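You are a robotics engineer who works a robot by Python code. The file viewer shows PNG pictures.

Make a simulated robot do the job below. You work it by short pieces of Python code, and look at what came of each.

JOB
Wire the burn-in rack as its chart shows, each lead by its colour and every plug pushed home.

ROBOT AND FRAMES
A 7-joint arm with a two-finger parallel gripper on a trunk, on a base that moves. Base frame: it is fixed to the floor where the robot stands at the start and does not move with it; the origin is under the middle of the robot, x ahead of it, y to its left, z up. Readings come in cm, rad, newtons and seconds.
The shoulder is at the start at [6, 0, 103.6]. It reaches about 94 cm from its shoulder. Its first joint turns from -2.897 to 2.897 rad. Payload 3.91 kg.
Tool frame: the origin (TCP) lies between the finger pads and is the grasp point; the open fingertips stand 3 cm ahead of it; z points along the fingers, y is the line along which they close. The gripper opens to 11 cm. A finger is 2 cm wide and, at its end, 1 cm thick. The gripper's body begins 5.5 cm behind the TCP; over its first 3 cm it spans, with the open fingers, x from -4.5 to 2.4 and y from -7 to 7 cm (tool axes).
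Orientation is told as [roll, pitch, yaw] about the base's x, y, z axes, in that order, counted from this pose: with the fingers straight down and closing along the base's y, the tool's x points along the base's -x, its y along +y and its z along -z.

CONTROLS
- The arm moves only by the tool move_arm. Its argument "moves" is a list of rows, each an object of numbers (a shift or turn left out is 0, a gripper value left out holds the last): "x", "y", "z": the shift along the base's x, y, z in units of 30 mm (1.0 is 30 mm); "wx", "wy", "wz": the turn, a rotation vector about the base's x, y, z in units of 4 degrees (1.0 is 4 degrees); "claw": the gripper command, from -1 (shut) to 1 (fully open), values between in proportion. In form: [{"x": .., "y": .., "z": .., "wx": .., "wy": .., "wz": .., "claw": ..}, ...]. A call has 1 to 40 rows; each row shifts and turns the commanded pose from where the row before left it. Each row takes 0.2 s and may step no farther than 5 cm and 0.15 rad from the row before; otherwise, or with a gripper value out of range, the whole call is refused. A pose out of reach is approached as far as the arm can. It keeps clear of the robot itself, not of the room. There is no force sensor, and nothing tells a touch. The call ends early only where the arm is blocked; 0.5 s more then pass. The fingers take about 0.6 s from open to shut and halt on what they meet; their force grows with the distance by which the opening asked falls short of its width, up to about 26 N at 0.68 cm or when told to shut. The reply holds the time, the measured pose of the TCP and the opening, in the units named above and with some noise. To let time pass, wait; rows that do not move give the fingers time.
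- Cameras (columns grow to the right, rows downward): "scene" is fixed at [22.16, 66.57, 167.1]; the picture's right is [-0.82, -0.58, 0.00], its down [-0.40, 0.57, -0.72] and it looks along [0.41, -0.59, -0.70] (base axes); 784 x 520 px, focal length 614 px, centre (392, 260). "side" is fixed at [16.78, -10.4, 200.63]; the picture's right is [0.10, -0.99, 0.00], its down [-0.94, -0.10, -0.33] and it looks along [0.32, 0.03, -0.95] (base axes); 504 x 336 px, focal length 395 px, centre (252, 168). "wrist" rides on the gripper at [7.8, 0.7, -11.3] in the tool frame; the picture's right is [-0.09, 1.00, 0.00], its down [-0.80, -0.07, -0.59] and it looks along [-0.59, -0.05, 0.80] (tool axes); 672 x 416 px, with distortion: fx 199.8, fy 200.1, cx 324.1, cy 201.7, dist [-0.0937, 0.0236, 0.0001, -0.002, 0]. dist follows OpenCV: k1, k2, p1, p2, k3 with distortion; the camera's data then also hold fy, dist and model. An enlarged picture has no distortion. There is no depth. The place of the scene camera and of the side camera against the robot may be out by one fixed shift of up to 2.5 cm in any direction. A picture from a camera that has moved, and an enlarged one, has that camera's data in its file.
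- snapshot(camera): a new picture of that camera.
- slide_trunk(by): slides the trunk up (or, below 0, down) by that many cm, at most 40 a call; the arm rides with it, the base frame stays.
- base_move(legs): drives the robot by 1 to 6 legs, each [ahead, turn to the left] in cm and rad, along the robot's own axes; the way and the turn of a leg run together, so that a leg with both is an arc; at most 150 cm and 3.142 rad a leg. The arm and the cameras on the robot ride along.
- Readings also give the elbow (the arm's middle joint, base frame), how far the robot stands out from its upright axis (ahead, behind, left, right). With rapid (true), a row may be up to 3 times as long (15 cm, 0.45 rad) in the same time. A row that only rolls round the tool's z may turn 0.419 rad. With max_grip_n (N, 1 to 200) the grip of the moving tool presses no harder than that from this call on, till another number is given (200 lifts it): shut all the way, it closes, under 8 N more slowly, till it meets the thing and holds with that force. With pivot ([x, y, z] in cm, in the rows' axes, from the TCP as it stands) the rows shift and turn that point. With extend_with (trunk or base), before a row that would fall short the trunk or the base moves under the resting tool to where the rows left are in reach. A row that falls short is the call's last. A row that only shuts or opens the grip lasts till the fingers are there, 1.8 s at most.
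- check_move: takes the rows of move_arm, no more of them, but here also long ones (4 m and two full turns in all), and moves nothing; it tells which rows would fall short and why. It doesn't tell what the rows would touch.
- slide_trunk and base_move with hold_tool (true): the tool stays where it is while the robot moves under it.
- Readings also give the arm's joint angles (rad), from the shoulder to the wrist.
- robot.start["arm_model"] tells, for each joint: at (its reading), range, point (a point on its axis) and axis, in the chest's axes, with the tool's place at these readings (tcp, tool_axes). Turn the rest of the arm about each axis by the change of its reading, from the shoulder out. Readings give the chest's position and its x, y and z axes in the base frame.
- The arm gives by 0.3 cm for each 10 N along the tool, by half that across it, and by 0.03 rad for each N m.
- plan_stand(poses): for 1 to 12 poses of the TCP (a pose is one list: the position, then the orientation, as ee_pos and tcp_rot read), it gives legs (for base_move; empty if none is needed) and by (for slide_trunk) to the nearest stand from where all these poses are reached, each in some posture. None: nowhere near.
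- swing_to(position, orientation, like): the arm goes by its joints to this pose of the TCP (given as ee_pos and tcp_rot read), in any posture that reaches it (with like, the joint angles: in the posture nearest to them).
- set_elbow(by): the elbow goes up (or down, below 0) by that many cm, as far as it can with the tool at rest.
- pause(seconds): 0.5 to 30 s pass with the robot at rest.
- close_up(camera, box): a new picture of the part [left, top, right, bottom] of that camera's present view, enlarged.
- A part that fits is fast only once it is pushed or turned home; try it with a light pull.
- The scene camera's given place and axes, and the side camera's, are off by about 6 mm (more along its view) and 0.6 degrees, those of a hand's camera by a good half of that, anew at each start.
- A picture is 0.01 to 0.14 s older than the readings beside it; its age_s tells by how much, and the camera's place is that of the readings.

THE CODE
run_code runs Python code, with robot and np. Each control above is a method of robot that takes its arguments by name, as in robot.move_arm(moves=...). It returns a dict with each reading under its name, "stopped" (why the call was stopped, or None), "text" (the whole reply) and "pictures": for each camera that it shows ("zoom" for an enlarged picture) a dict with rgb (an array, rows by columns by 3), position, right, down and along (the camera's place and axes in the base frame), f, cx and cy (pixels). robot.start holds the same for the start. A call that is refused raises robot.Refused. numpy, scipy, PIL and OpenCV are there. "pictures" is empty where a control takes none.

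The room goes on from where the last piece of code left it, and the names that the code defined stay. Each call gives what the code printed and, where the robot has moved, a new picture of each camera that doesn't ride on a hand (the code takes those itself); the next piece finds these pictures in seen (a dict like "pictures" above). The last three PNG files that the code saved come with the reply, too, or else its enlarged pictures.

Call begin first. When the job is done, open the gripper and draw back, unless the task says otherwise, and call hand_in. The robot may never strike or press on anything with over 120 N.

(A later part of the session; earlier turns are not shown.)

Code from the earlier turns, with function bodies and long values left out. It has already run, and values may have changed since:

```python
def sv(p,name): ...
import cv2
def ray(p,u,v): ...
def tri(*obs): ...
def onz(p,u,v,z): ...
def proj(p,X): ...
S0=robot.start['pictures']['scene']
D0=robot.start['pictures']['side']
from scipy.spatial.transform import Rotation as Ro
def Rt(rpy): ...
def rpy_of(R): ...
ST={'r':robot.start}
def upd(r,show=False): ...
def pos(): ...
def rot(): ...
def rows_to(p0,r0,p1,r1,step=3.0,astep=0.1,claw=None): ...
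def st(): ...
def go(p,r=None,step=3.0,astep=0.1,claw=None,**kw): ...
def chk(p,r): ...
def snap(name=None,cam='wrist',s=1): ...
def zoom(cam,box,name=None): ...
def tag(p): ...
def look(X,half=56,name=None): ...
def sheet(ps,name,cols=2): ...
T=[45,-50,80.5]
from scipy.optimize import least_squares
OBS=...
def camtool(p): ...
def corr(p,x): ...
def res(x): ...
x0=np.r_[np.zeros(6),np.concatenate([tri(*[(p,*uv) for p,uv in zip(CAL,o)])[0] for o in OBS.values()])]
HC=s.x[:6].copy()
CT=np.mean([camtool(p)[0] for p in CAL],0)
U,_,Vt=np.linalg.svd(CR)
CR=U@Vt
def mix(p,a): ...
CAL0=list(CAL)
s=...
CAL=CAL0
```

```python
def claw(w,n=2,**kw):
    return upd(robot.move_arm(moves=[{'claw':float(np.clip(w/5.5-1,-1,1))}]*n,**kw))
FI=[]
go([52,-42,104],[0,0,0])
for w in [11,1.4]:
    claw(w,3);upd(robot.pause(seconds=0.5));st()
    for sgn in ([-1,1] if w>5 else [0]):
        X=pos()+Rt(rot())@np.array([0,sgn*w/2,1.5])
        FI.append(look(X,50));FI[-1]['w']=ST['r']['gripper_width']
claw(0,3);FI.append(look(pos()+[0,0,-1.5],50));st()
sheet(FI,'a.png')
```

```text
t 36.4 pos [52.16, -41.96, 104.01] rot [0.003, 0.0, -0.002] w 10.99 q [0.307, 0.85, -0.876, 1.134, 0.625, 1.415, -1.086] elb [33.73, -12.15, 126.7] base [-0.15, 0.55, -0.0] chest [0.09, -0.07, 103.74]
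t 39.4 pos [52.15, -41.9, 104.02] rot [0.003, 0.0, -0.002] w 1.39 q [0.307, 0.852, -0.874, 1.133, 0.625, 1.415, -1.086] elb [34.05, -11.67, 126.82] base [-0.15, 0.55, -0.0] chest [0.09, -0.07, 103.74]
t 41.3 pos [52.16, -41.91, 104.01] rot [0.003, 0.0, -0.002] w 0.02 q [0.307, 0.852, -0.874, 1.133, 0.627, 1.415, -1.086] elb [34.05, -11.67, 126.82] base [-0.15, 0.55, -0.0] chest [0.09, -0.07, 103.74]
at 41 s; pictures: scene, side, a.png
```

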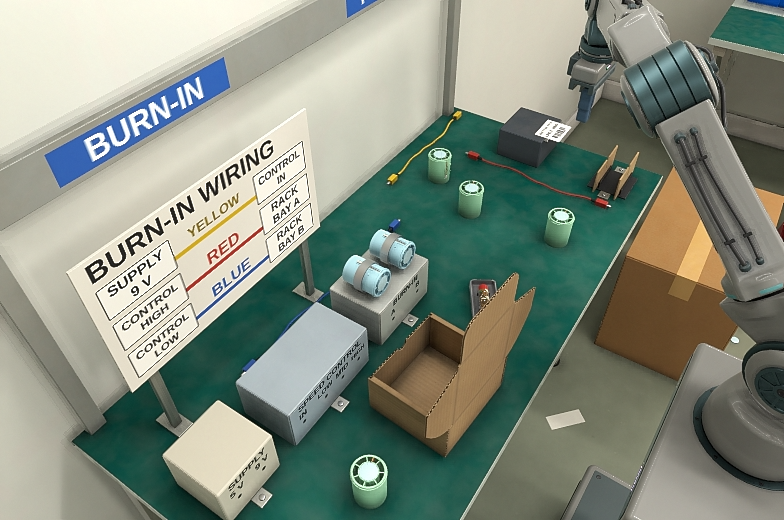

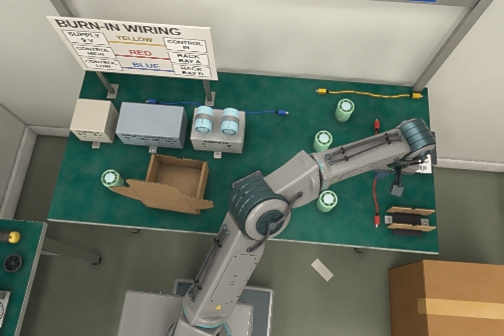

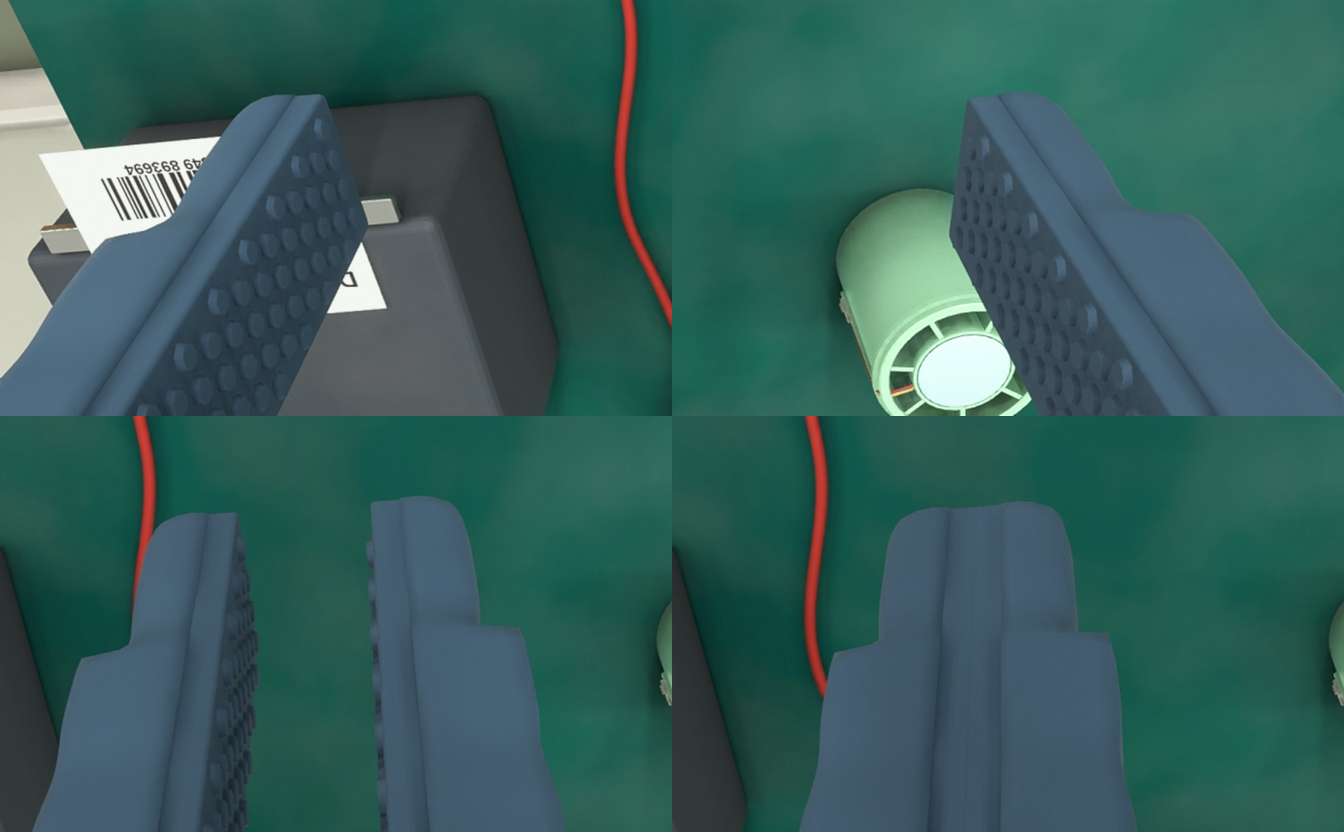

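```python
def toolcam(p,x):
    q=dict(p);q['position']=CT.copy();q['right'],q['down'],q['along']=CR.T;return corr(q,x)
FO=[(0,(1,-5.5,3),(324,95)),(0,(-1,-5.5,3),(367,225)),(1,(1,5.5,3),(296,98)),(1,(-1,5.5,3),(278,238)),(2,(1,-.7,3),(237,97)),(2,(1,.7,3),(372,86))]
for x in [np.zeros(6),HC]:
    print([proj(toolcam(FI[i],x),X)-uv for i,X,uv in FO])
CAL=[mix(p,.5) for p in CAL0]
def res2(x):
    e=list(res(x[:18]))
    for i,X,uv in FO:
        X=np.array(X,float);X[0]*=x[18];X[1]+=np.sign(X[1])*x[19];X[2]+=x[20]
        e+=list((proj(toolcam(FI[i],x),X)-uv))
    return np.r_[e,(x[18]-1)/0.1*1.5,x[19]/0.05*1.5,x[20]/0.05*1.5]
s=least_squares(res2,np.r_[x0,1,0,0]);print(s.x[:3],np.degrees(s.x[3:6]),s.x[6:18].reshape(-1,3),s.x[18:],s.fun[:64].std(),s.fun[70:])
HC=s.x[:6].copy();print(toolcam(FI[0],HC)['position'])
```

```text
[array([ 33.82, -31.69]), array([ 35.01, -26.73]), array([  4.18, -32.63]), array([  3.57, -29.95]), array([ 28.35, -34.05]), array([ 11.56, -32.63])]
[array([0.96, 1.36]), array([ 6.57, 10.31]), array([13.26, -6.31]), array([11.73,  1.03]), array([13.14, -2.86]), array([ 1.85, -2.26])]
[ 0.22 -0.4   0.37] [ 0.16  0.07 -0.23] [[ 46.01 -51.92  78.44]
 [ 47.16 -50.93  78.16]
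 [ 43.08 -48.24  78.64]
 [ 47.71 -48.24  78.67]] [0.97 0.08 0.04] 1.9007862522779098 [-0.14 -0.39  2.06  0.87  1.32  0.74  0.65 -0.56  1.18 -0.29  0.18  0.59 -0.51  2.34  1.27]
[  8.01   0.88 -10.8 ]
at 41 s; pictures: none, as the robot has not moved
```

```python
def fix(p):
    q=mix(p,.5)
    Rc=np.c_[p['right'],p['down'],p['along']];R2=p['tR']@CR
    U,_,Vt=np.linalg.svd(Rc+R2);q['right'],q['down'],q['along']=(U@Vt).T
    return corr(q,HC)
def wsnap(name=None,s=1.5):
    upd(robot.pause(seconds=0.5));return fix(tag(snap(name,s=s)))
def wlook(X,half=56,name=None,wait=True):
    if wait: upd(robot.pause(seconds=0.5))
    w=fix(tag(snap()));c=proj(w,X);h=half*416/672
    c=np.clip(c,[half,h],[672-half,416-h])
    return fix(tag(zoom('wrist',[c[0]-half,c[1]-h,c[0]+half,c[1]+h],name)))
TZ=78.0
claw(11,3)
M=[]
go([52,-35,116],[0,0,0])
go([54,-14,116],[0,0,0]);st();M.append(wlook([60,-15,78],130))
go([54,12,116],[0,0,0]);st();M.append(wlook([55,12,80],130))
go([54,34,116],[0,0,0]);st();M.append(wlook([55,32,80],130));M.append(wlook([55,12,80],130))
sheet(M,'a.png')
```

```text
t 46.2 pos [54.15, -14.07, 115.88] rot [0.004, 0.0, -0.002] w 11.0 q [-0.41, 0.452, -1.009, 1.436, 0.382, 1.463, -0.592] elb [24.29, 4.39, 136.82] base [-0.15, 0.55, -0.0] chest [-0.05, -0.05, 103.66]
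t 48.9 pos [53.95, 12.18, 116.11] rot [0.002, 0.003, 0.005] w 11.0 q [-0.949, 0.429, -0.997, 1.457, 0.363, 1.45, -0.054] elb [18.86, 12.25, 137.52] base [-0.15, 0.55, -0.0] chest [-0.07, -0.04, 103.67]
t 51.4 pos [53.85, 34.02, 116.0] rot [-0.009, -0.004, 0.001] w 11.0 q [-1.058, 0.689, -0.892, 1.033, 0.51, 1.621, 0.321] elb [21.5, 21.29, 131.28] base [-0.15, 0.55, -0.0] chest [-0.06, -0.03, 103.69]
at 52 s; pictures: scene, side, a.png
```

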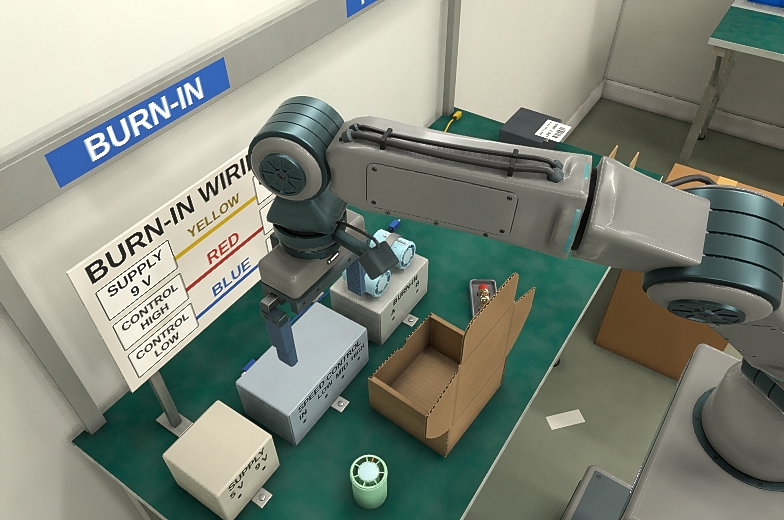

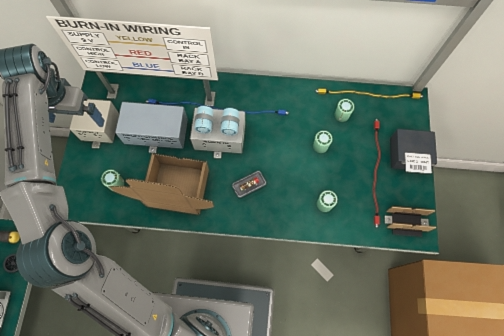

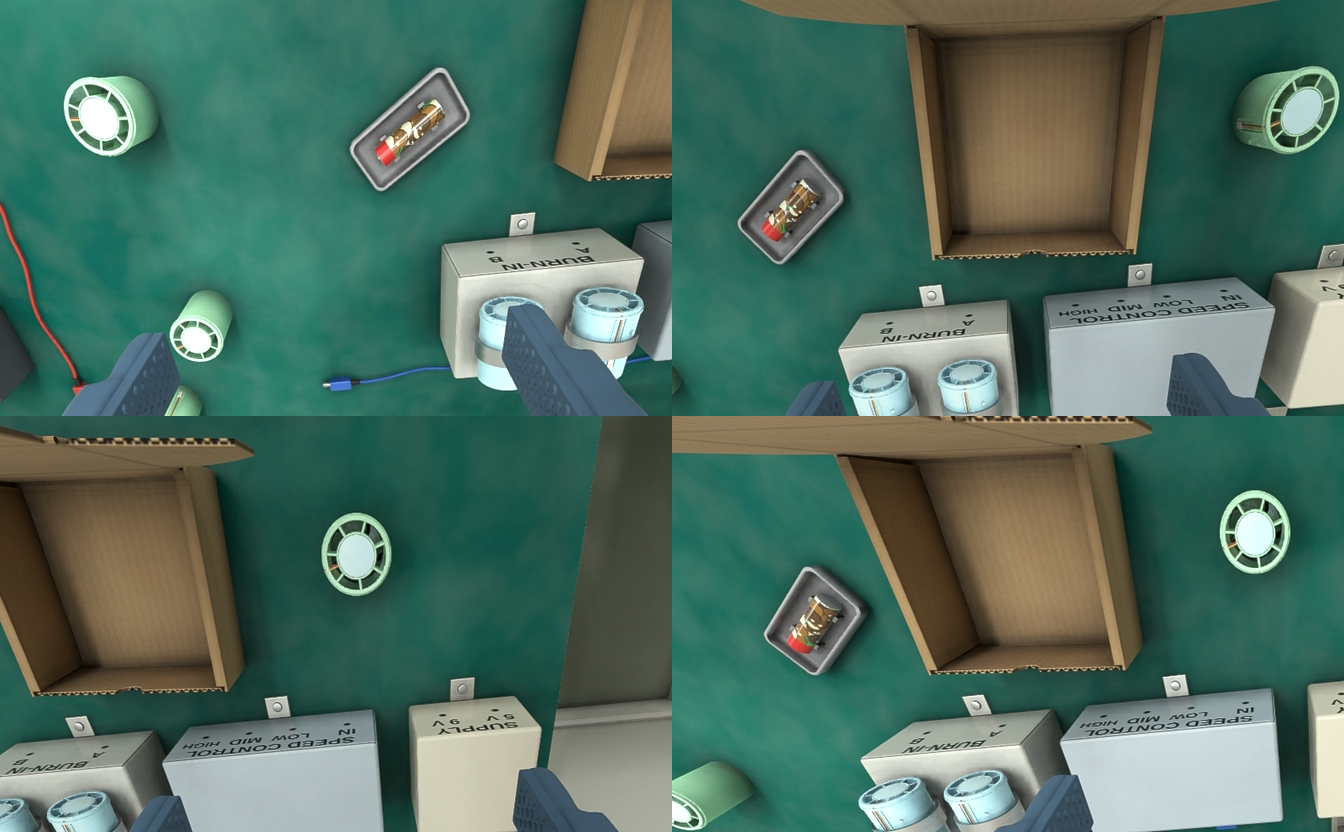

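```python
def T_(*a):
    ob=[]
    for i,u,v in a: ob.append((M[i],u-672*(i%2),v-416*(i//2)))
    return tri(*ob)
P={}
for k,a in {'rackscrew':[(0,522,224),(1,932,296),(2,79,727),(3,977,705)],'ctlscrew':[(1,1140,275),(2,277,707),(3,1175,686)],
'B':[(0,490,252),(1,889,323),(2,30,754),(3,927,733)],'A':[(0,573,244),(1,969,315),(2,122,747),(3,1018,725)],
'HIGH':[(1,1075,305),(2,206,737),(3,1103,716)],'LOW':[(1,1166,296),(2,286,730),(3,1183,709)],'IN':[(1,1224,291),(2,347,725),(3,1245,703)],
'9V':[(2,442,715),(3,1340,694)],'fan4':[(1,1300,111),(2,356,554),(3,1255,533)],
'ctFR':[(0,592,179),(1,933,258),(2,32,695),(3,930,673)],'ctFL':[(1,1137,253),(2,228,690),(3,1126,669)],
'ctBL':[(1,1163,18),(2,188,468),(3,1085,446)],'ctBR':[(1,906,28),(3,838,456)],
'trayA':[(0,441,67),(1,803,149),(3,812,566)],'trayB':[(0,470,116),(1,845,197),(3,869,613)],'trayC':[(0,381,191),(1,779,265),(3,818,676)],'trayD':[(0,349,150),(1,737,224),(3,763,635)]}.items():
    X,e=T_(*a);P[k]=X;print(k,X,e)
print('fan2',onz(M[0],196,340,TZ+6.9),'fan3',onz(M[0],97,117,TZ+6.9),'blue',onz(M[0],341,385,TZ+1),'supscrew',onz(M[2],462,689-416,TZ+.4))
print('left edge',onz(M[2],601,0,TZ),onz(M[2],557,290,TZ),'rack right',onz(M[0],441,244,TZ))
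```

```text
rackscrew [61.82  3.67 78.16] [0.02, 0.08, 0.08, 0.04]
ctlscrew [61.33 25.16 78.33] [0.1, 0.03, 0.07]
B [63.02 -0.34 81.82] [0.04, 0.11, 0.03, 0.04]
A [63.66  8.06 79.86] [0.28, 0.61, 0.27, 0.13]
HIGH [62.63 18.18 81.79] [0.08, 0.05, 0.06]
LOW [61.99 26.54 83.17] [0.14, 0.09, 0.09]
IN [62.36 32.4  81.99] [0.13, 0.1, 0.03]
9V [ 43.62  34.01 132.51] [0.0, 0.0]
fan4 [48.36 34.45 84.28] [0.1, 0.02, 0.09]
ctFR [56.14  5.91 86.09] [0.07, 0.13, 0.05, 0.07]
ctFL [57.07 22.81 86.06] [0.09, 0.03, 0.07]
ctBL [42.46 23.44 85.41] [0.08, 0.04, 0.06]
ctBR [41.63  6.52 85.62] [0.05, 0.05]
trayA [48.04 -5.04 78.92] [0.07, 0.11, 0.04]
trayB [51.99 -2.4  78.7 ] [0.12, 0.19, 0.23]
trayC [ 57.24 -10.4   79.26] [0.06, 0.15, 0.1]
trayD [ 53.31 -13.07  79.32] [0.22, 0.07, 0.15]
fan2 [ 68.36 -29.65  84.9 ] fan3 [ 48.77 -31.99  84.9 ] blue [ 79.2  -16.02  79.  ] supscrew [61.   44.13 78.4 ]
left edge [41.48 53.58 78.  ] [63.64 54.1  78.  ] rack right [63.22 -4.31 78.  ]
at 52 s; pictures: none, as the robot has not moved
```

```python
P['supscrew']=np.array([61.0,44.13,78.4]);P['rackscrew'][2]=78.35
KP=[(P['rackscrew'],(412,319),(218,154)),(P['ctlscrew'],(340,403),(153,149)),(P['supscrew'],(262,497),(96,145)),
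(np.array([45.5,-48.24,78.7]),(602,203),(377,220)),(np.array([48.36,34.45,84.7]),(369,468),(110,177)),(np.array([68.36,-29.65,84.9]),(471,187),(324,137)),(np.array([48.77,-31.99,84.9]),(561,215),(328,200)),(np.array([79.2,-16.02,78.8]),(395,224),(282,113))]
FC={}
for j,(c,p) in enumerate([('scene',S0),('side',D0)]):
    f=lambda x:np.r_[np.concatenate([proj(corr(p,x),k[0])-k[1+j] for k in KP]),x[:3]/2.0*0.7,x[3:]/0.01*0.7]
    s=least_squares(f,np.zeros(6));FC[c]=s.x;print(c,s.x[:3],np.degrees(s.x[3:]),s.fun[:-6].std())
S1=corr(S0,FC['scene']);D1=corr(D0,FC['side'])
def fz(cam,box,name=None): return corr(zoom(cam,box,name),FC[cam])
def flook(cam,X,half,name=None):
    p=S1 if cam=='scene' else D1;c=proj(p,X);h=half*p['rgb'].shape[0]/p['rgb'].shape[1]
    c=np.clip(c,[half,h],[p['rgb'].shape[1]-half,p['rgb'].shape[0]-h])
    return fz(cam,[c[0]-half,c[1]-h,c[0]+half,c[1]+h],name)
for k,(a,b) in {'y1':((392,180),(322,91)),'y2':((457,116),(416,96)),'r1':((473,155),(377,125)),'fan1':((439,153),(346,105)),'chartTL':((68,272),(46,15)),'chartTR':((304,108),(210,26)),'chartBR':((318,224),(218,80))}.items(): print(k,*tri((S1,*a),(D1,*b)))
print('front edge',onz(D1,48,218,TZ),onz(D1,438,252,TZ),'back',onz(D1,220,73,TZ),onz(D1,428,88,TZ))
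print('feet',onz(D1,135,232,0),onz(D1,360,250,0),onz(S1,555,365,0))
print('floorbox',tri((S1,677,164),(D1,426,262)),onz(D1,389,268,0),onz(S1,598,345,0))
print('trunk corner',tri((S1,700,345),(D1,225,297)),'base corner',tri((S1,590,466),(D1,176,281)))
w=wsnap('a.png')
print(robot.start['stands out'],ST['r']['stands out'])
```

```text
scene [1.01 1.5  1.46] [ 0.18 -0.21  0.72] 0.8992138767975423
side [1.8  0.73 0.98] [ 0.1   0.04 -0.29] 0.540394988456324
y1 [ 88.95 -29.11  78.67] [0.0, 0.0]
y2 [ 90.26 -61.27  79.28] [0.09, 0.09]
r1 [ 77.88 -48.02  79.11] [0.11, 0.11]
fan1 [ 80.68 -36.16  85.35] [0.02, 0.02]
chartTL [ 80.12  47.18 116.64] [0.4, 0.4]
chartTR [ 81.26   5.17 116.8 ] [0.34, 0.34]
chartBR [80.94  5.07 93.03] [0.2, 0.2]
front edge [35.21 53.35 78.  ] [ 37.76 -66.95  78.  ] back [92.67  7.13 78.  ] [ 94.59 -66.05  78.  ]
feet [44.9  49.84  0.  ] [ 48.14 -63.43   0.  ] [ 48.39 -62.76   0.  ]
floorbox (array([ 33.85, -59.61,  86.66]), [0.74, 0.74]) [ 40.91 -77.77   0.  ] [ 39.91 -78.58   0.  ]
trunk corner (array([17.47, -5.38, 93.16]), [0.31, 0.31]) base corner (array([22.25, 11.  , 75.61]), [1.32, 1.32])
[25.7, 25.0, 25.8, 34.4] [58.6, 25.0, 41.0, 25.8]
at 53 s; pictures: scene, side, a.png
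```

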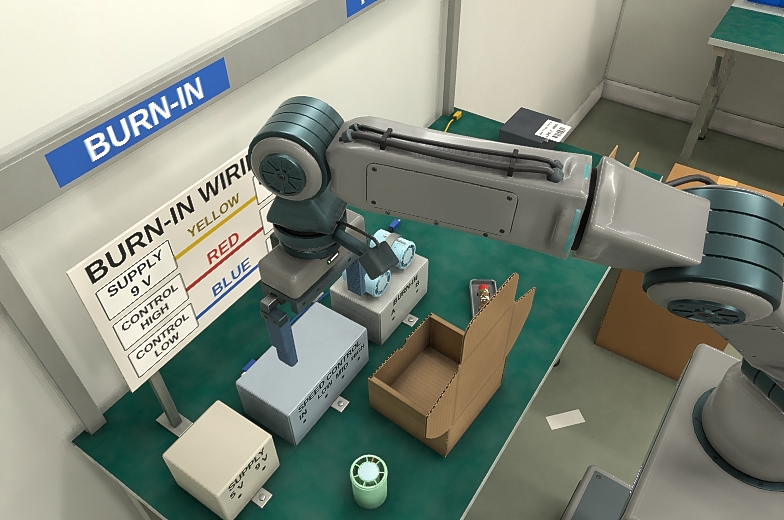

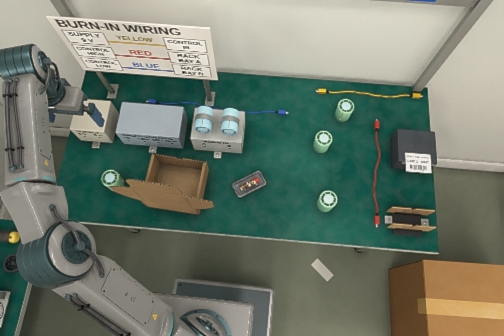

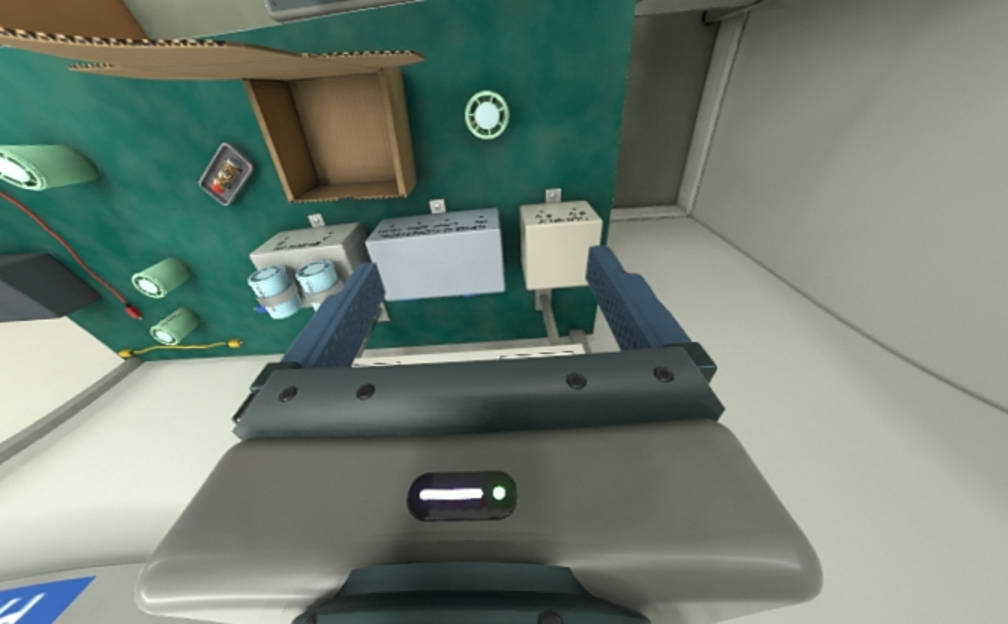

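```python
go([40,0,120],[0,0,0]);go([30,-25,118],[0,0,0]);st()
Wa=wsnap('a.png')
go([28,-28,98],[0,0.3,0]);st()
Wb=wsnap('b.png')
```

```text
t 58.3 pos [30.15, -24.72, 118.0] rot [-0.004, 0.001, 0.005] w 11.0 q [-0.977, -0.723, -1.086, 1.881, -0.63, 1.635, -0.031] elb [-4.63, -21.6, 133.26] base [-0.15, 0.55, -0.0] chest [-0.08, -0.04, 103.69]
t 60.7 pos [28.02, -27.97, 98.32] rot [0.0, 0.306, 0.0] w 11.0 q [-1.25, -0.808, -1.625, 2.128, -0.885, 1.464, 0.066] elb [1.04, -27.26, 129.55] base [-0.15, 0.55, -0.0] chest [-0.07, -0.05, 103.65]
at 61 s; pictures: scene, side, a.png, b.png
```

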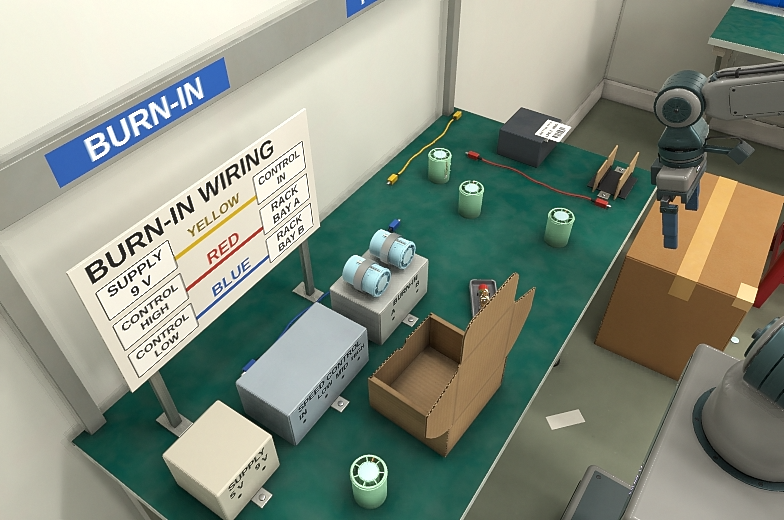

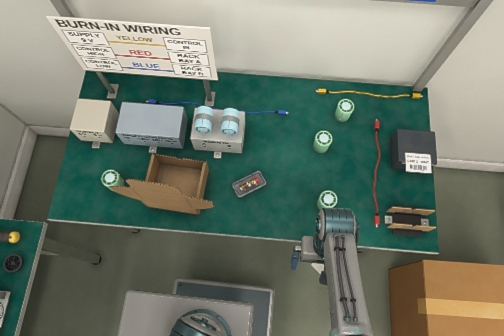

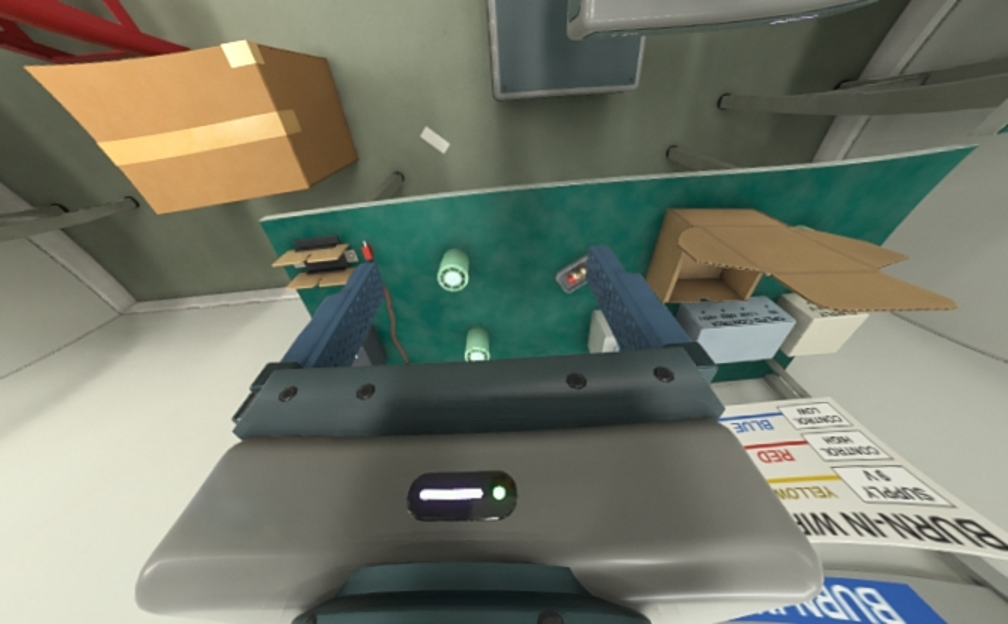

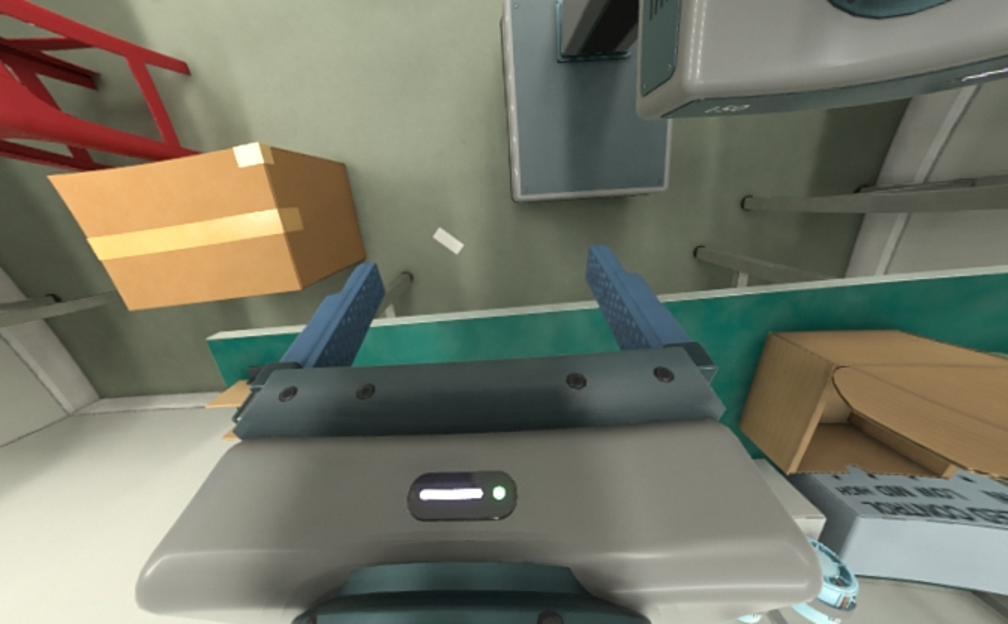

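```python
def s15(u,v): return ((u+.5)/1.5-.5,(v+.5)/1.5-.5)
print('trunk top RF',tri((Wa,*s15(586,30)),(Wb,*s15(684,98)),(S1,700,345)))
print('trunk bottom RF',tri((Wa,*s15(572,39)),(Wb,*s15(643,118))))
print('base RF',tri((Wa,*s15(495,97)),(Wb,*s15(514,199))),'LF',tri((Wa,*s15(637,87)),(Wb,*s15(667,189))))
print('side trunk L',onz(D1,125,293,88),'R',onz(D1,225,297,88))
print('floorbox',tri((Wa,*s15(306,188)),(Wb,*s15(301,290))),tri((Wa,*s15(246,41)),(Wb,*s15(259,143))))
print('ladder',onz(Wb,*s15(188,70),0))
print('edge',onz(Wb,*s15(500,313),TZ),onz(Wb,*s15(800,290),TZ))
```

```text
trunk top RF (array([ 16.86, -12.4 ,  86.01]), [0.07, 0.1, 0.12])
trunk bottom RF (array([ 16.79, -12.25,  79.02]), [0.09, 0.09])
base RF (array([ 23.59, -21.4 ,  17.31]), [0.09, 0.09]) LF (array([23.36, 19.7 , 26.65]), [0.0, 0.0])
side trunk L [15.96 21.78 88.  ] R [17.83 -5.07 88.  ]
floorbox (array([ 41.56, -81.49,  36.27]), [0.16, 0.16]) (array([  6.18, -78.23,  42.06]), [0.11, 0.11])
ladder [ -29.28 -127.47    0.  ]
edge [ 36.13 -27.5   78.  ] [35.84  9.3  78.  ]
at 61 s; pictures: none, as the robot has not moved
```

```python
go([36,-18,122],[0,0,0]);st()
upd(robot.base_move(legs=[[0,-1.35],[12.8,0],[0,1.35]]));st()
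```

```text
t 63.5 pos [36.01, -18.2, 122.13] rot [0.0, -0.001, 0.002] w 11.0 q [-1.18, -0.602, -1.096, 1.756, -0.532, 1.67, 0.103] elb [1.71, -19.95, 135.76] base [-0.15, 0.55, -0.0] chest [0.0, 0.03, 103.58]
t 71.3 pos [39.48, -29.62, 121.98] rot [-0.001, -0.003, 0.029] w 11.0 q [-1.178, -0.6, -1.098, 1.758, -0.531, 1.667, 0.103] elb [4.85, -32.23, 135.56] base [2.98, -13.23, 0.029] chest [2.82, -12.49, 103.39]
at 71 s; pictures: scene, side
```

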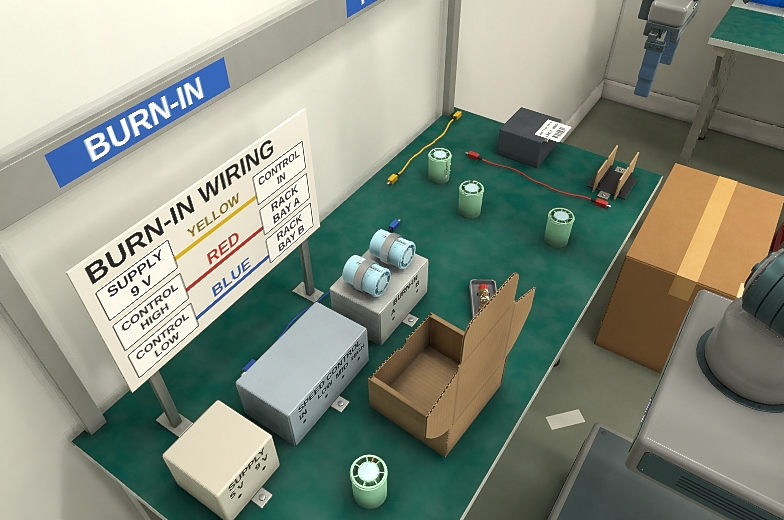

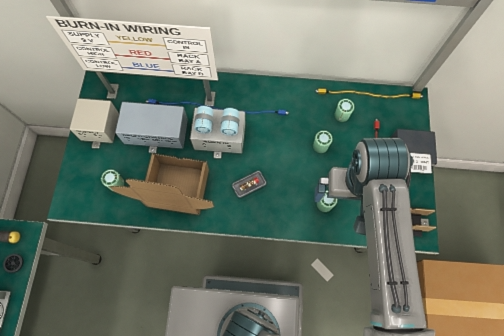

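```python
upd(robot.base_move(legs=[[12,0]]));st()
for p,r in [([89,-29,81.3],[0,0,1.57]),([79,-16,81.3],[0,0,-1.57]),([78,-48,81.3],[0,0,0]),([60,42,85],[0,0,0]),([45,-48,81.3],[0,0,-3.0]),([80,-25,120],[0,0,0])]:
    print(p,r);chk(p,r)
```

```text
t 73.0 pos [51.24, -29.4, 122.07] rot [-0.001, -0.005, 0.029] w 11.0 q [-1.178, -0.6, -1.098, 1.758, -0.531, 1.667, 0.101] elb [16.55, -32.21, 135.94] base [14.63, -12.48, 0.03] chest [14.82, -12.22, 103.43]
[89, -29, 81.3] [0, 0, 1.57]
every row is in reach
[79, -16, 81.3] [0, 0, -1.57]
every row is in reach
[78, -48, 81.3] [0, 0, 0]
every row is in reach
[60, 42, 85] [0, 0, 0]
every row is in reach
[45, -48, 81.3] [0, 0, -3.0]
every row is in reach
[80, -25, 120] [0, 0, 0]
every row is in reach
at 73 s; pictures: scene, side
```

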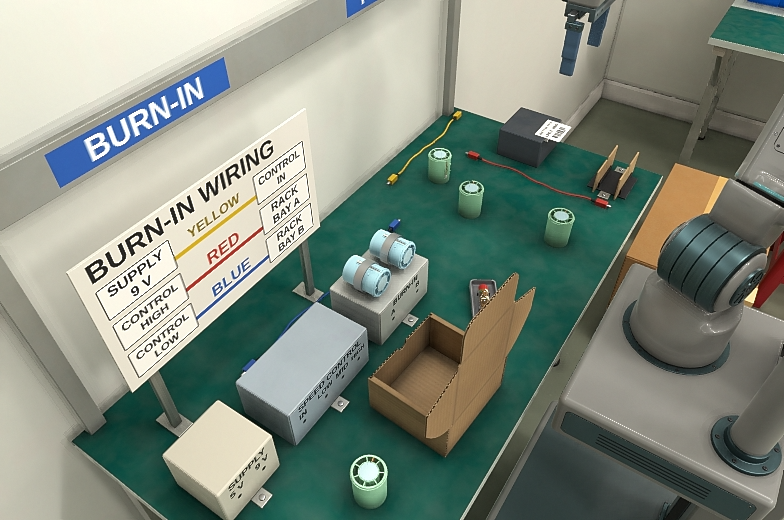

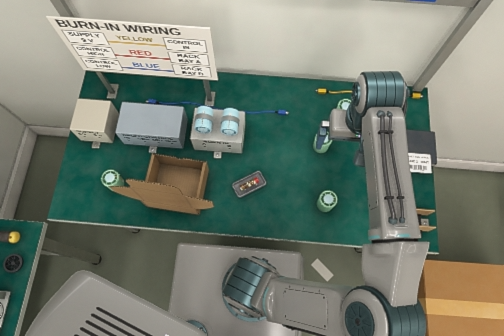

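```python
p=fix(CAL0[5])
for uv in [(382,178),(435,176),(441,277),(390,280)]: print(onz(p,*uv,79.25))
for uv in [(404,139),(395,160),(414,160),(420,318)]: print(onz(p,*uv,78.65))
p=fix(CAL0[1])
for uv in [(315,89),(416,117),(403,179),(300,150)]: print(onz(p,*uv,79.0))
claw(4,2)
go([70,-46,104],[0,0,0.0]);st()
A1=wlook([78,-48,79],40)
A0=wlook([64,-48,79],120)
go([78,-48,92],[0,0,0.0]);st()
A2=wlook([78,-48,79],50)
A3=wsnap()
sheet([A0,A1,A2,A3],'a.png')
```

```text
[ 44.   -48.8   79.25]
[ 44.06 -47.47  79.25]
[ 46.59 -47.55  79.25]
[ 46.57 -48.86  79.25]
[ 43.1  -48.22  78.65]
[ 43.6  -48.5   78.65]
[ 43.64 -48.02  78.65]
[ 47.7  -48.25  78.65]
[ 44.   -47.44  79.  ]
[ 46.43 -47.37  79.  ]
[ 46.59 -48.85  79.  ]
[ 44.03 -48.89  79.  ]
t 76.6 pos [69.9, -45.92, 103.93] rot [0.002, 0.003, 0.003] w 3.95 q [-1.899, -0.972, -1.864, 1.262, -0.913, 1.518, -0.068] elb [35.23, -40.81, 124.17] base [14.64, -12.48, 0.03] chest [14.75, -12.19, 103.54]
t 79.0 pos [77.94, -47.93, 92.0] rot [-0.002, 0.001, -0.004] w 3.95 q [-2.14, -1.227, -1.998, 0.955, -1.044, 1.449, -0.124] elb [43.8, -40.43, 114.71] base [14.64, -12.48, 0.03] chest [14.74, -12.2, 103.54]
at 80 s; pictures: scene, side, a.png
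```

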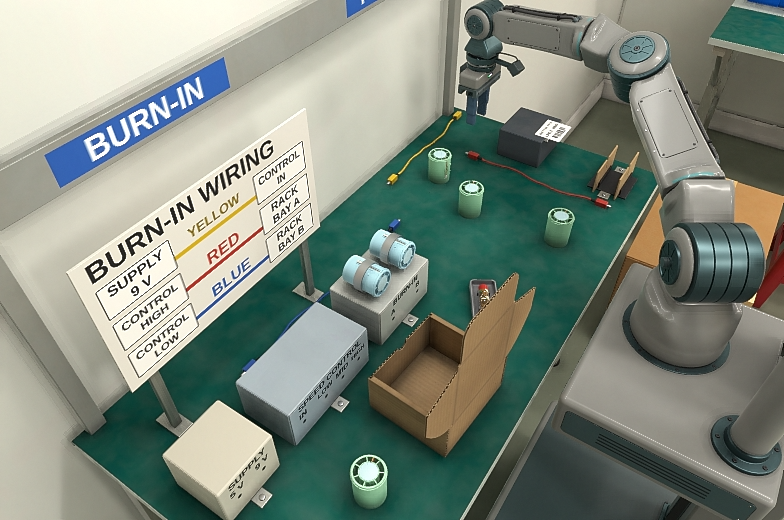

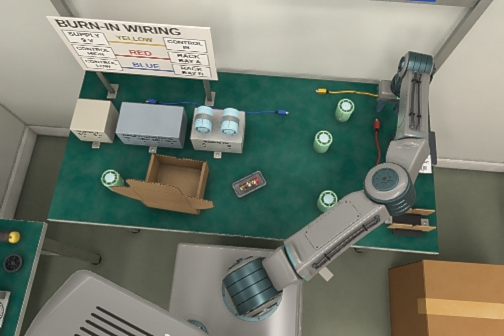

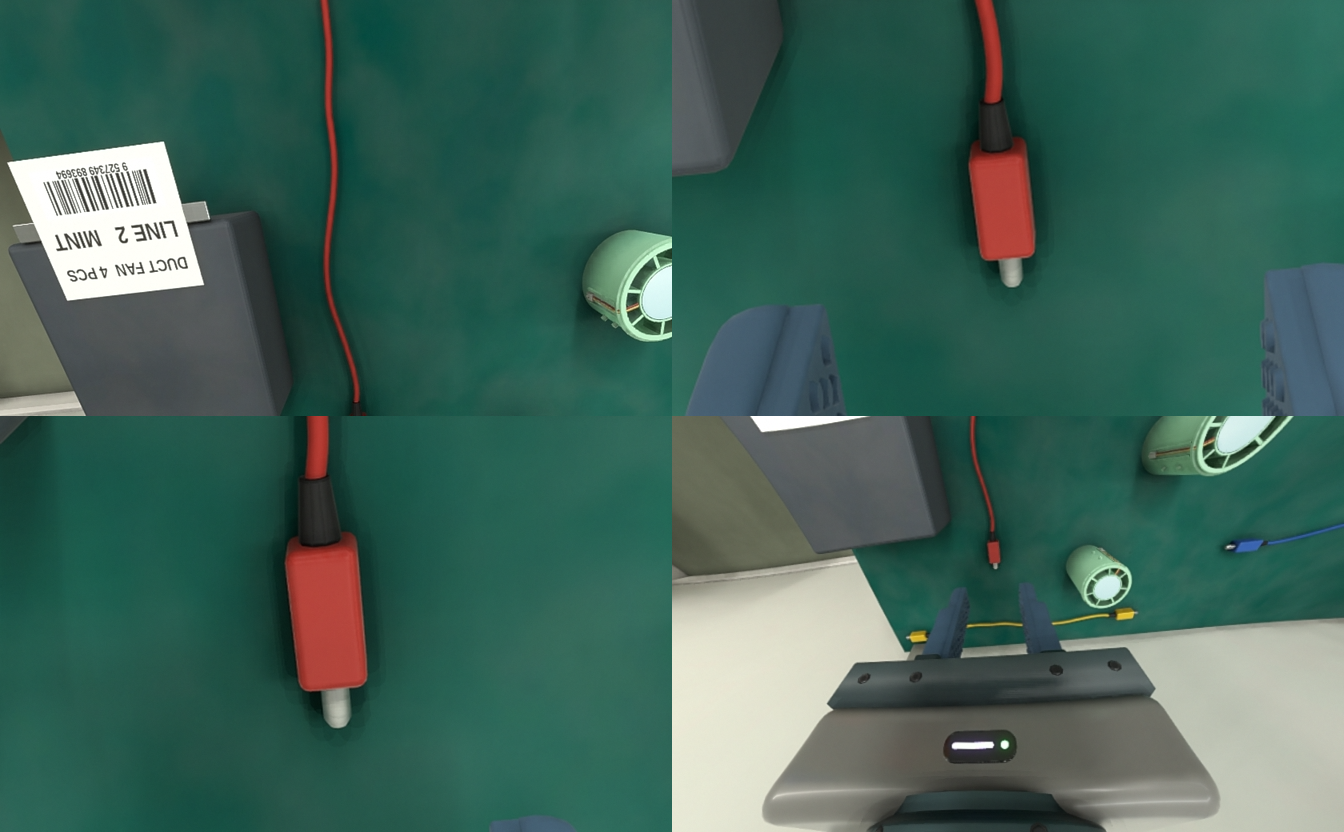

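```python
import itertools
def cmask(rgb,col):
    h=cv2.cvtColor(rgb,cv2.COLOR_RGB2HSV).astype(int);H,S,V=h[...,0],h[...,1],h[...,2]
    r,g,b=[rgb[...,i].astype(int) for i in range(3)]
    if col=='red': m=(r>g+25)&(r>b+25)&((H<9)|(H>168))&(S>110)
    if col=='yellow': m=(H>15)&(H<34)&(S>140)&(V>60)
    if col=='blue': m=(H>106)&(H<128)&(S>150)&(V>55)
    return m.astype(np.uint8)
def body_hull(p,col,X):
    m=cmask(p['rgb'],col);dist=np.linalg.norm(np.array(X)-p['position']);k=max(3,int(0.55*p['f']/dist))
    mo=cv2.morphologyEx(m,cv2.MORPH_OPEN,cv2.getStructuringElement(cv2.MORPH_ELLIPSE,(k,k)))
    n,lab,stt,cen=cv2.connectedComponentsWithStats(mo)
    i=1+np.argmin(np.linalg.norm(cen[1:]-proj(p,X),axis=1))
    mm=(cv2.dilate((lab==i).astype(np.uint8),np.ones((k//2+1,k//2+1),np.uint8))&m)
    ys,xs=np.nonzero(mm);return cv2.convexHull(np.c_[xs,ys].astype(np.int32))[:,0].astype(float)+0.5
DIM=np.array([1.3,.7,.7]);RR=0.12
ANG=np.linspace(0,2*np.pi,48,endpoint=False);NN=np.c_[np.cos(ANG),np.sin(ANG)]
SG=np.array(list(itertools.product([-1,1],repeat=3)),float)
SPH=np.array([v for v in itertools.product([-1,0,1],repeat=3) if any(v)],float);SPH/=np.linalg.norm(SPH,axis=1)[:,None]
def projN(p,X):
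    X=X-p['position'];d=X@p['along'];return np.c_[p['cx']+p['f']*(X@p['right'])/d,p['cy']+p['f']*(X@p['down'])/d]
def boxpts(c,R,dim=None):
    dim=DIM if dim is None else dim
    return c+((SG*(dim-RR))[:,None]+RR*SPH[None]).reshape(-1,3)@R.T
def supp(q): return (q@NN.T).max(0)
def fit_plug(ps,col,X,yaw,free=False):
    hs=[supp(body_hull(p,col,X))+0.3 for p in ps]
    def un(x): return np.r_[x[:2],x[3] if free else TZ+DIM[2]],Ro.from_euler('xyz',[x[4],x[5],x[2]] if free=='all' else [0,0,x[2]]).as_matrix()
    def f(x):
        c,R=un(x);return np.r_[np.concatenate([supp(projN(p,boxpts(c,R)))-h for p,h in zip(ps,hs)]),x[4:]*3]
    X1=onz(ps[-1],*body_hull(ps[-1],col,X).mean(0),X[2])
    s=least_squares(f,np.r_[X1[:2],yaw,X[2],0,0],loss='soft_l1')
    c,R=un(s.x);print('plug',c,'rpy',Ro.from_matrix(R).as_euler('xyz').round(3),'rms',s.fun.std().round(2));return c,R
def draw_plug(p,c,R):
    im=p['rgb'].copy();cv2.polylines(im,[cv2.convexHull(np.round(projN(p,boxpts(c,R))).astype(np.int32))],True,(255,255,255),1)
    for d in (2.3,-2.4): cv2.circle(im,tuple(int(a) for a in proj(p,c+R[:,0]*d)),3,(255,0,255),-1)
    return im
ps=[fix(p) for p in CAL0]
hs=[supp(body_hull(p,'red',[45.3,-48.2,78.7]))+.3 for p in ps]
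def f(x):
    R=Ro.from_euler('z',x[3]).as_matrix();return np.concatenate([(lambda e:e-NN@np.linalg.lstsq(NN,e,rcond=None)[0]*0.9)(supp(projN(p,boxpts(x[:3],R,x[4:7])))-h) for p,h in zip(ps,hs)])
s=least_squares(f,[45.3,-48.2,78.7,0,1.3,.7,.7]);print(s.x,s.fun.std())
c,R=fit_plug([A1,A2],'red',[78,-48,78.7],0);fit_plug([A1,A2],'red',[78,-48,78.7],0,True);fit_plug([A2],'red',[78,-48,78.7],0,True)
sheet([draw_plug(A1,c,R),draw_plug(A2,c,R)],'a.png')
```

```text
[ 45.28 -48.21  78.74   0.     1.27   0.63   0.56] 0.7869088892411792
plug [ 77.87 -48.14  78.7 ] rpy [0.   0.   0.02] rms 2.33
plug [ 78.17 -48.19  77.72] rpy [ 0.  0. -0.] rms 3.76
plug [ 78.39 -48.21  76.84] rpy [0.   0.   0.01] rms 0.91
at 80 s; pictures: a.png
```

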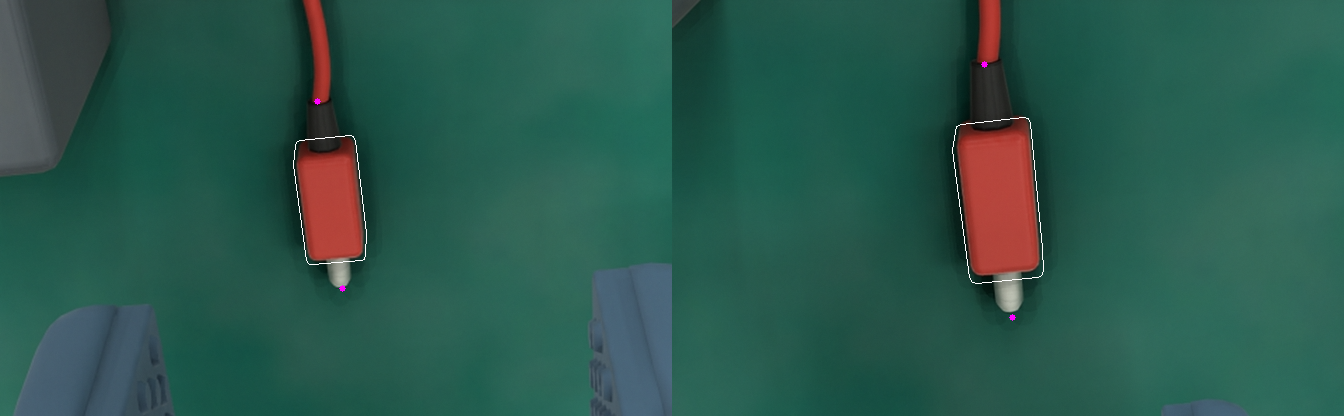

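```python
DIM=np.array([1.28,.64,.6])
c,R=fit_plug([A1,A2],'red',[78,-48,78.7],0);fit_plug([A1,A2],'red',[78,-48,78.7],0,True)
go([c[0]-0.35,c[1],84],[0,0,0.01],step=2);st()
A3=wlook(c,56)
c,R=fit_plug([A3],'red',c,0);fit_plug([A3],'red',c,0,True);fit_plug([A1,A2,A3],'red',c,0,True)
sheet([draw_plug(A3,c,R),flook('scene',c,65)['rgb'][:416,:672]],'a.png')
```

```text
plug [ 77.87 -48.14  78.6 ] rpy [0. 0. 0.] rms 2.05
plug [ 77.86 -48.14  78.62] rpy [0. 0. 0.] rms 2.02
t 81.2 pos [77.66, -48.33, 84.04] rot [0.004, 0.0, 0.009] w 3.95 q [-2.117, -1.323, -2.037, 1.012, -1.098, 1.33, -0.113] elb [43.61, -41.52, 110.92] base [14.64, -12.48, 0.03] chest [14.76, -12.2, 103.54]
plug [ 77.96 -48.12  78.6 ] rpy [0. 0. 0.] rms 2.14
plug [ 78.29 -48.15  77.9 ] rpy [0.   0.   0.01] rms 1.26
plug [ 77.92 -48.14  78.49] rpy [0.   0.   0.01] rms 2.72
at 82 s; pictures: scene, side, a.png
```

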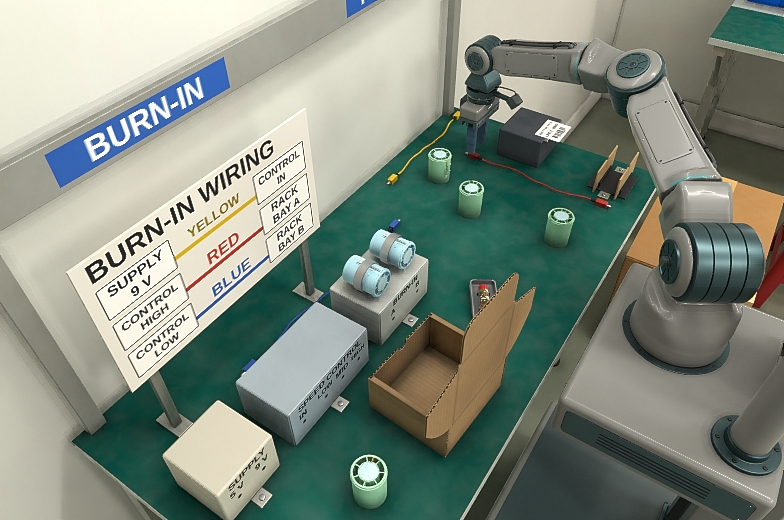

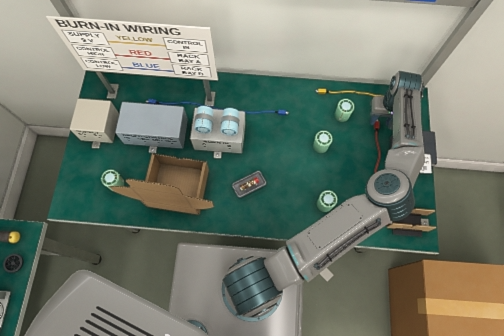

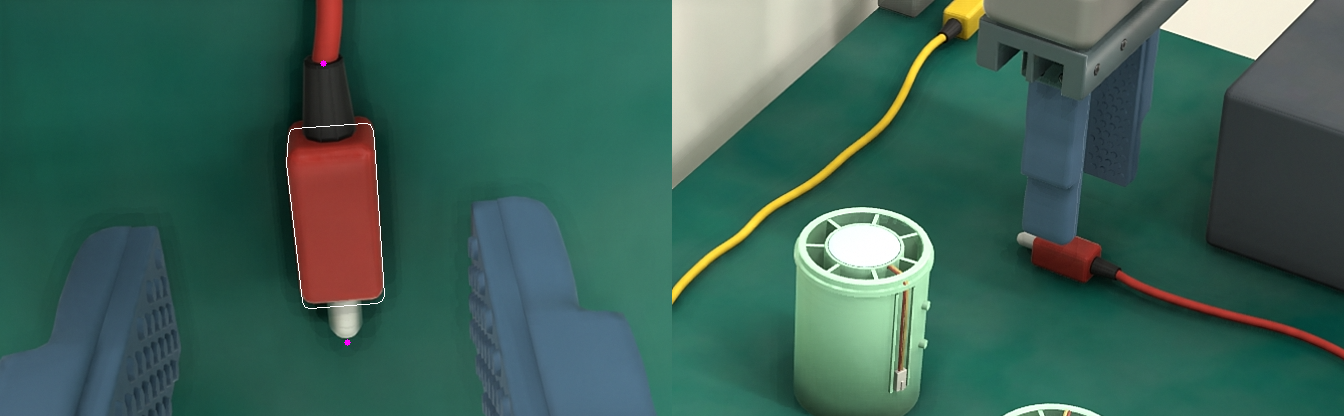

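```python
def body_hull(p,col,X):
    m=cmask(p['rgb'],col);dist=np.linalg.norm(np.array(X)-p['position']);k=max(3,int(0.55*p['f']/dist))
    mo=cv2.morphologyEx(m,cv2.MORPH_OPEN,cv2.getStructuringElement(cv2.MORPH_ELLIPSE,(k,k)))
    n,lab,stt,cen=cv2.connectedComponentsWithStats(mo)
    i=1+np.argmin(np.linalg.norm(cen[1:]-proj(p,X),axis=1))
    m2=cv2.morphologyEx(m,cv2.MORPH_OPEN,np.ones((3,3),np.uint8))
    mm=(lab==i).astype(np.uint8)
    for _ in range(int(k*0.8)): mm=cv2.dilate(mm,np.ones((3,3),np.uint8))&m2
    ys,xs=np.nonzero(mm);return cv2.convexHull(np.c_[xs,ys].astype(np.int32))[:,0].astype(float)+0.5
def rel(d=(0,0,0),w=(0,0,0),step=2.0,astep=0.1,**kw):
    d=np.array(d,float);w=np.array(w,float)
    n=int(max(1,np.ceil(np.linalg.norm(d)/step),np.ceil(np.linalg.norm(w)/astep)))
    row=dict(zip(['x','y','z','wx','wy','wz'],[float(a) for a in np.r_[d/n/3,np.degrees(w)/n/4]]))
    for i in range(0,n,40): o=upd(robot.move_arm(moves=[dict(row) for _ in range(min(40,n-i))],**kw))
    return o
def tcp_of(p):
    Rc=np.c_[p['right'],p['down'],p['along']];t=toolcam(p,HC);Rct=np.c_[t['right'],t['down'],t['along']]
    R=Rc@Rct.T;return p['position']-R@t['position'],R
c,R=fit_plug([A3],'red',c,0);fit_plug([A3],'red',c,0,True);fit_plug([A1,A2,A3],'red',c,0,True)
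tp,tR=tcp_of(A3);print(tp)
rel([c[0]-0.35-tp[0],c[1]-tp[1],81.25-tp[2]],[0,0,-0.005],step=1);st()
B0=wlook(c,56);fit_plug([B0],'red',c,0)
claw(0,4);st()
B1=wlook(c,56)
sheet([B0,B1,flook('scene',c,65)['rgb'][:416,:672]],'a.png')
```

```text
plug [ 77.87 -48.12  78.6 ] rpy [0. 0. 0.] rms 0.64
plug [ 78.01 -48.13  78.32] rpy [0. 0. 0.] rms 0.54
plug [ 77.9  -48.13  78.53] rpy [0. 0. 0.] rms 1.33
[ 77.65 -48.33  84.03]
t 82.6 pos [77.66, -48.19, 81.25] rot [0.004, 0.0, 0.009] w 3.95 q [-2.121, -1.36, -2.054, 1.019, -1.119, 1.29, -0.101] elb [43.87, -41.43, 109.95] base [14.64, -12.48, 0.03] chest [14.78, -12.21, 103.54]
plug [ 77.93 -48.19  78.6 ] rpy [0. 0. 0.] rms 0.6
t 84.3 pos [77.65, -48.2, 81.29] rot [0.004, 0.0, 0.009] w 1.21 q [-2.121, -1.36, -2.054, 1.019, -1.119, 1.29, -0.101] elb [43.87, -41.43, 109.95] base [14.64, -12.48, 0.03] chest [14.77, -12.21, 103.54]
at 85 s; pictures: scene, side, a.png
```

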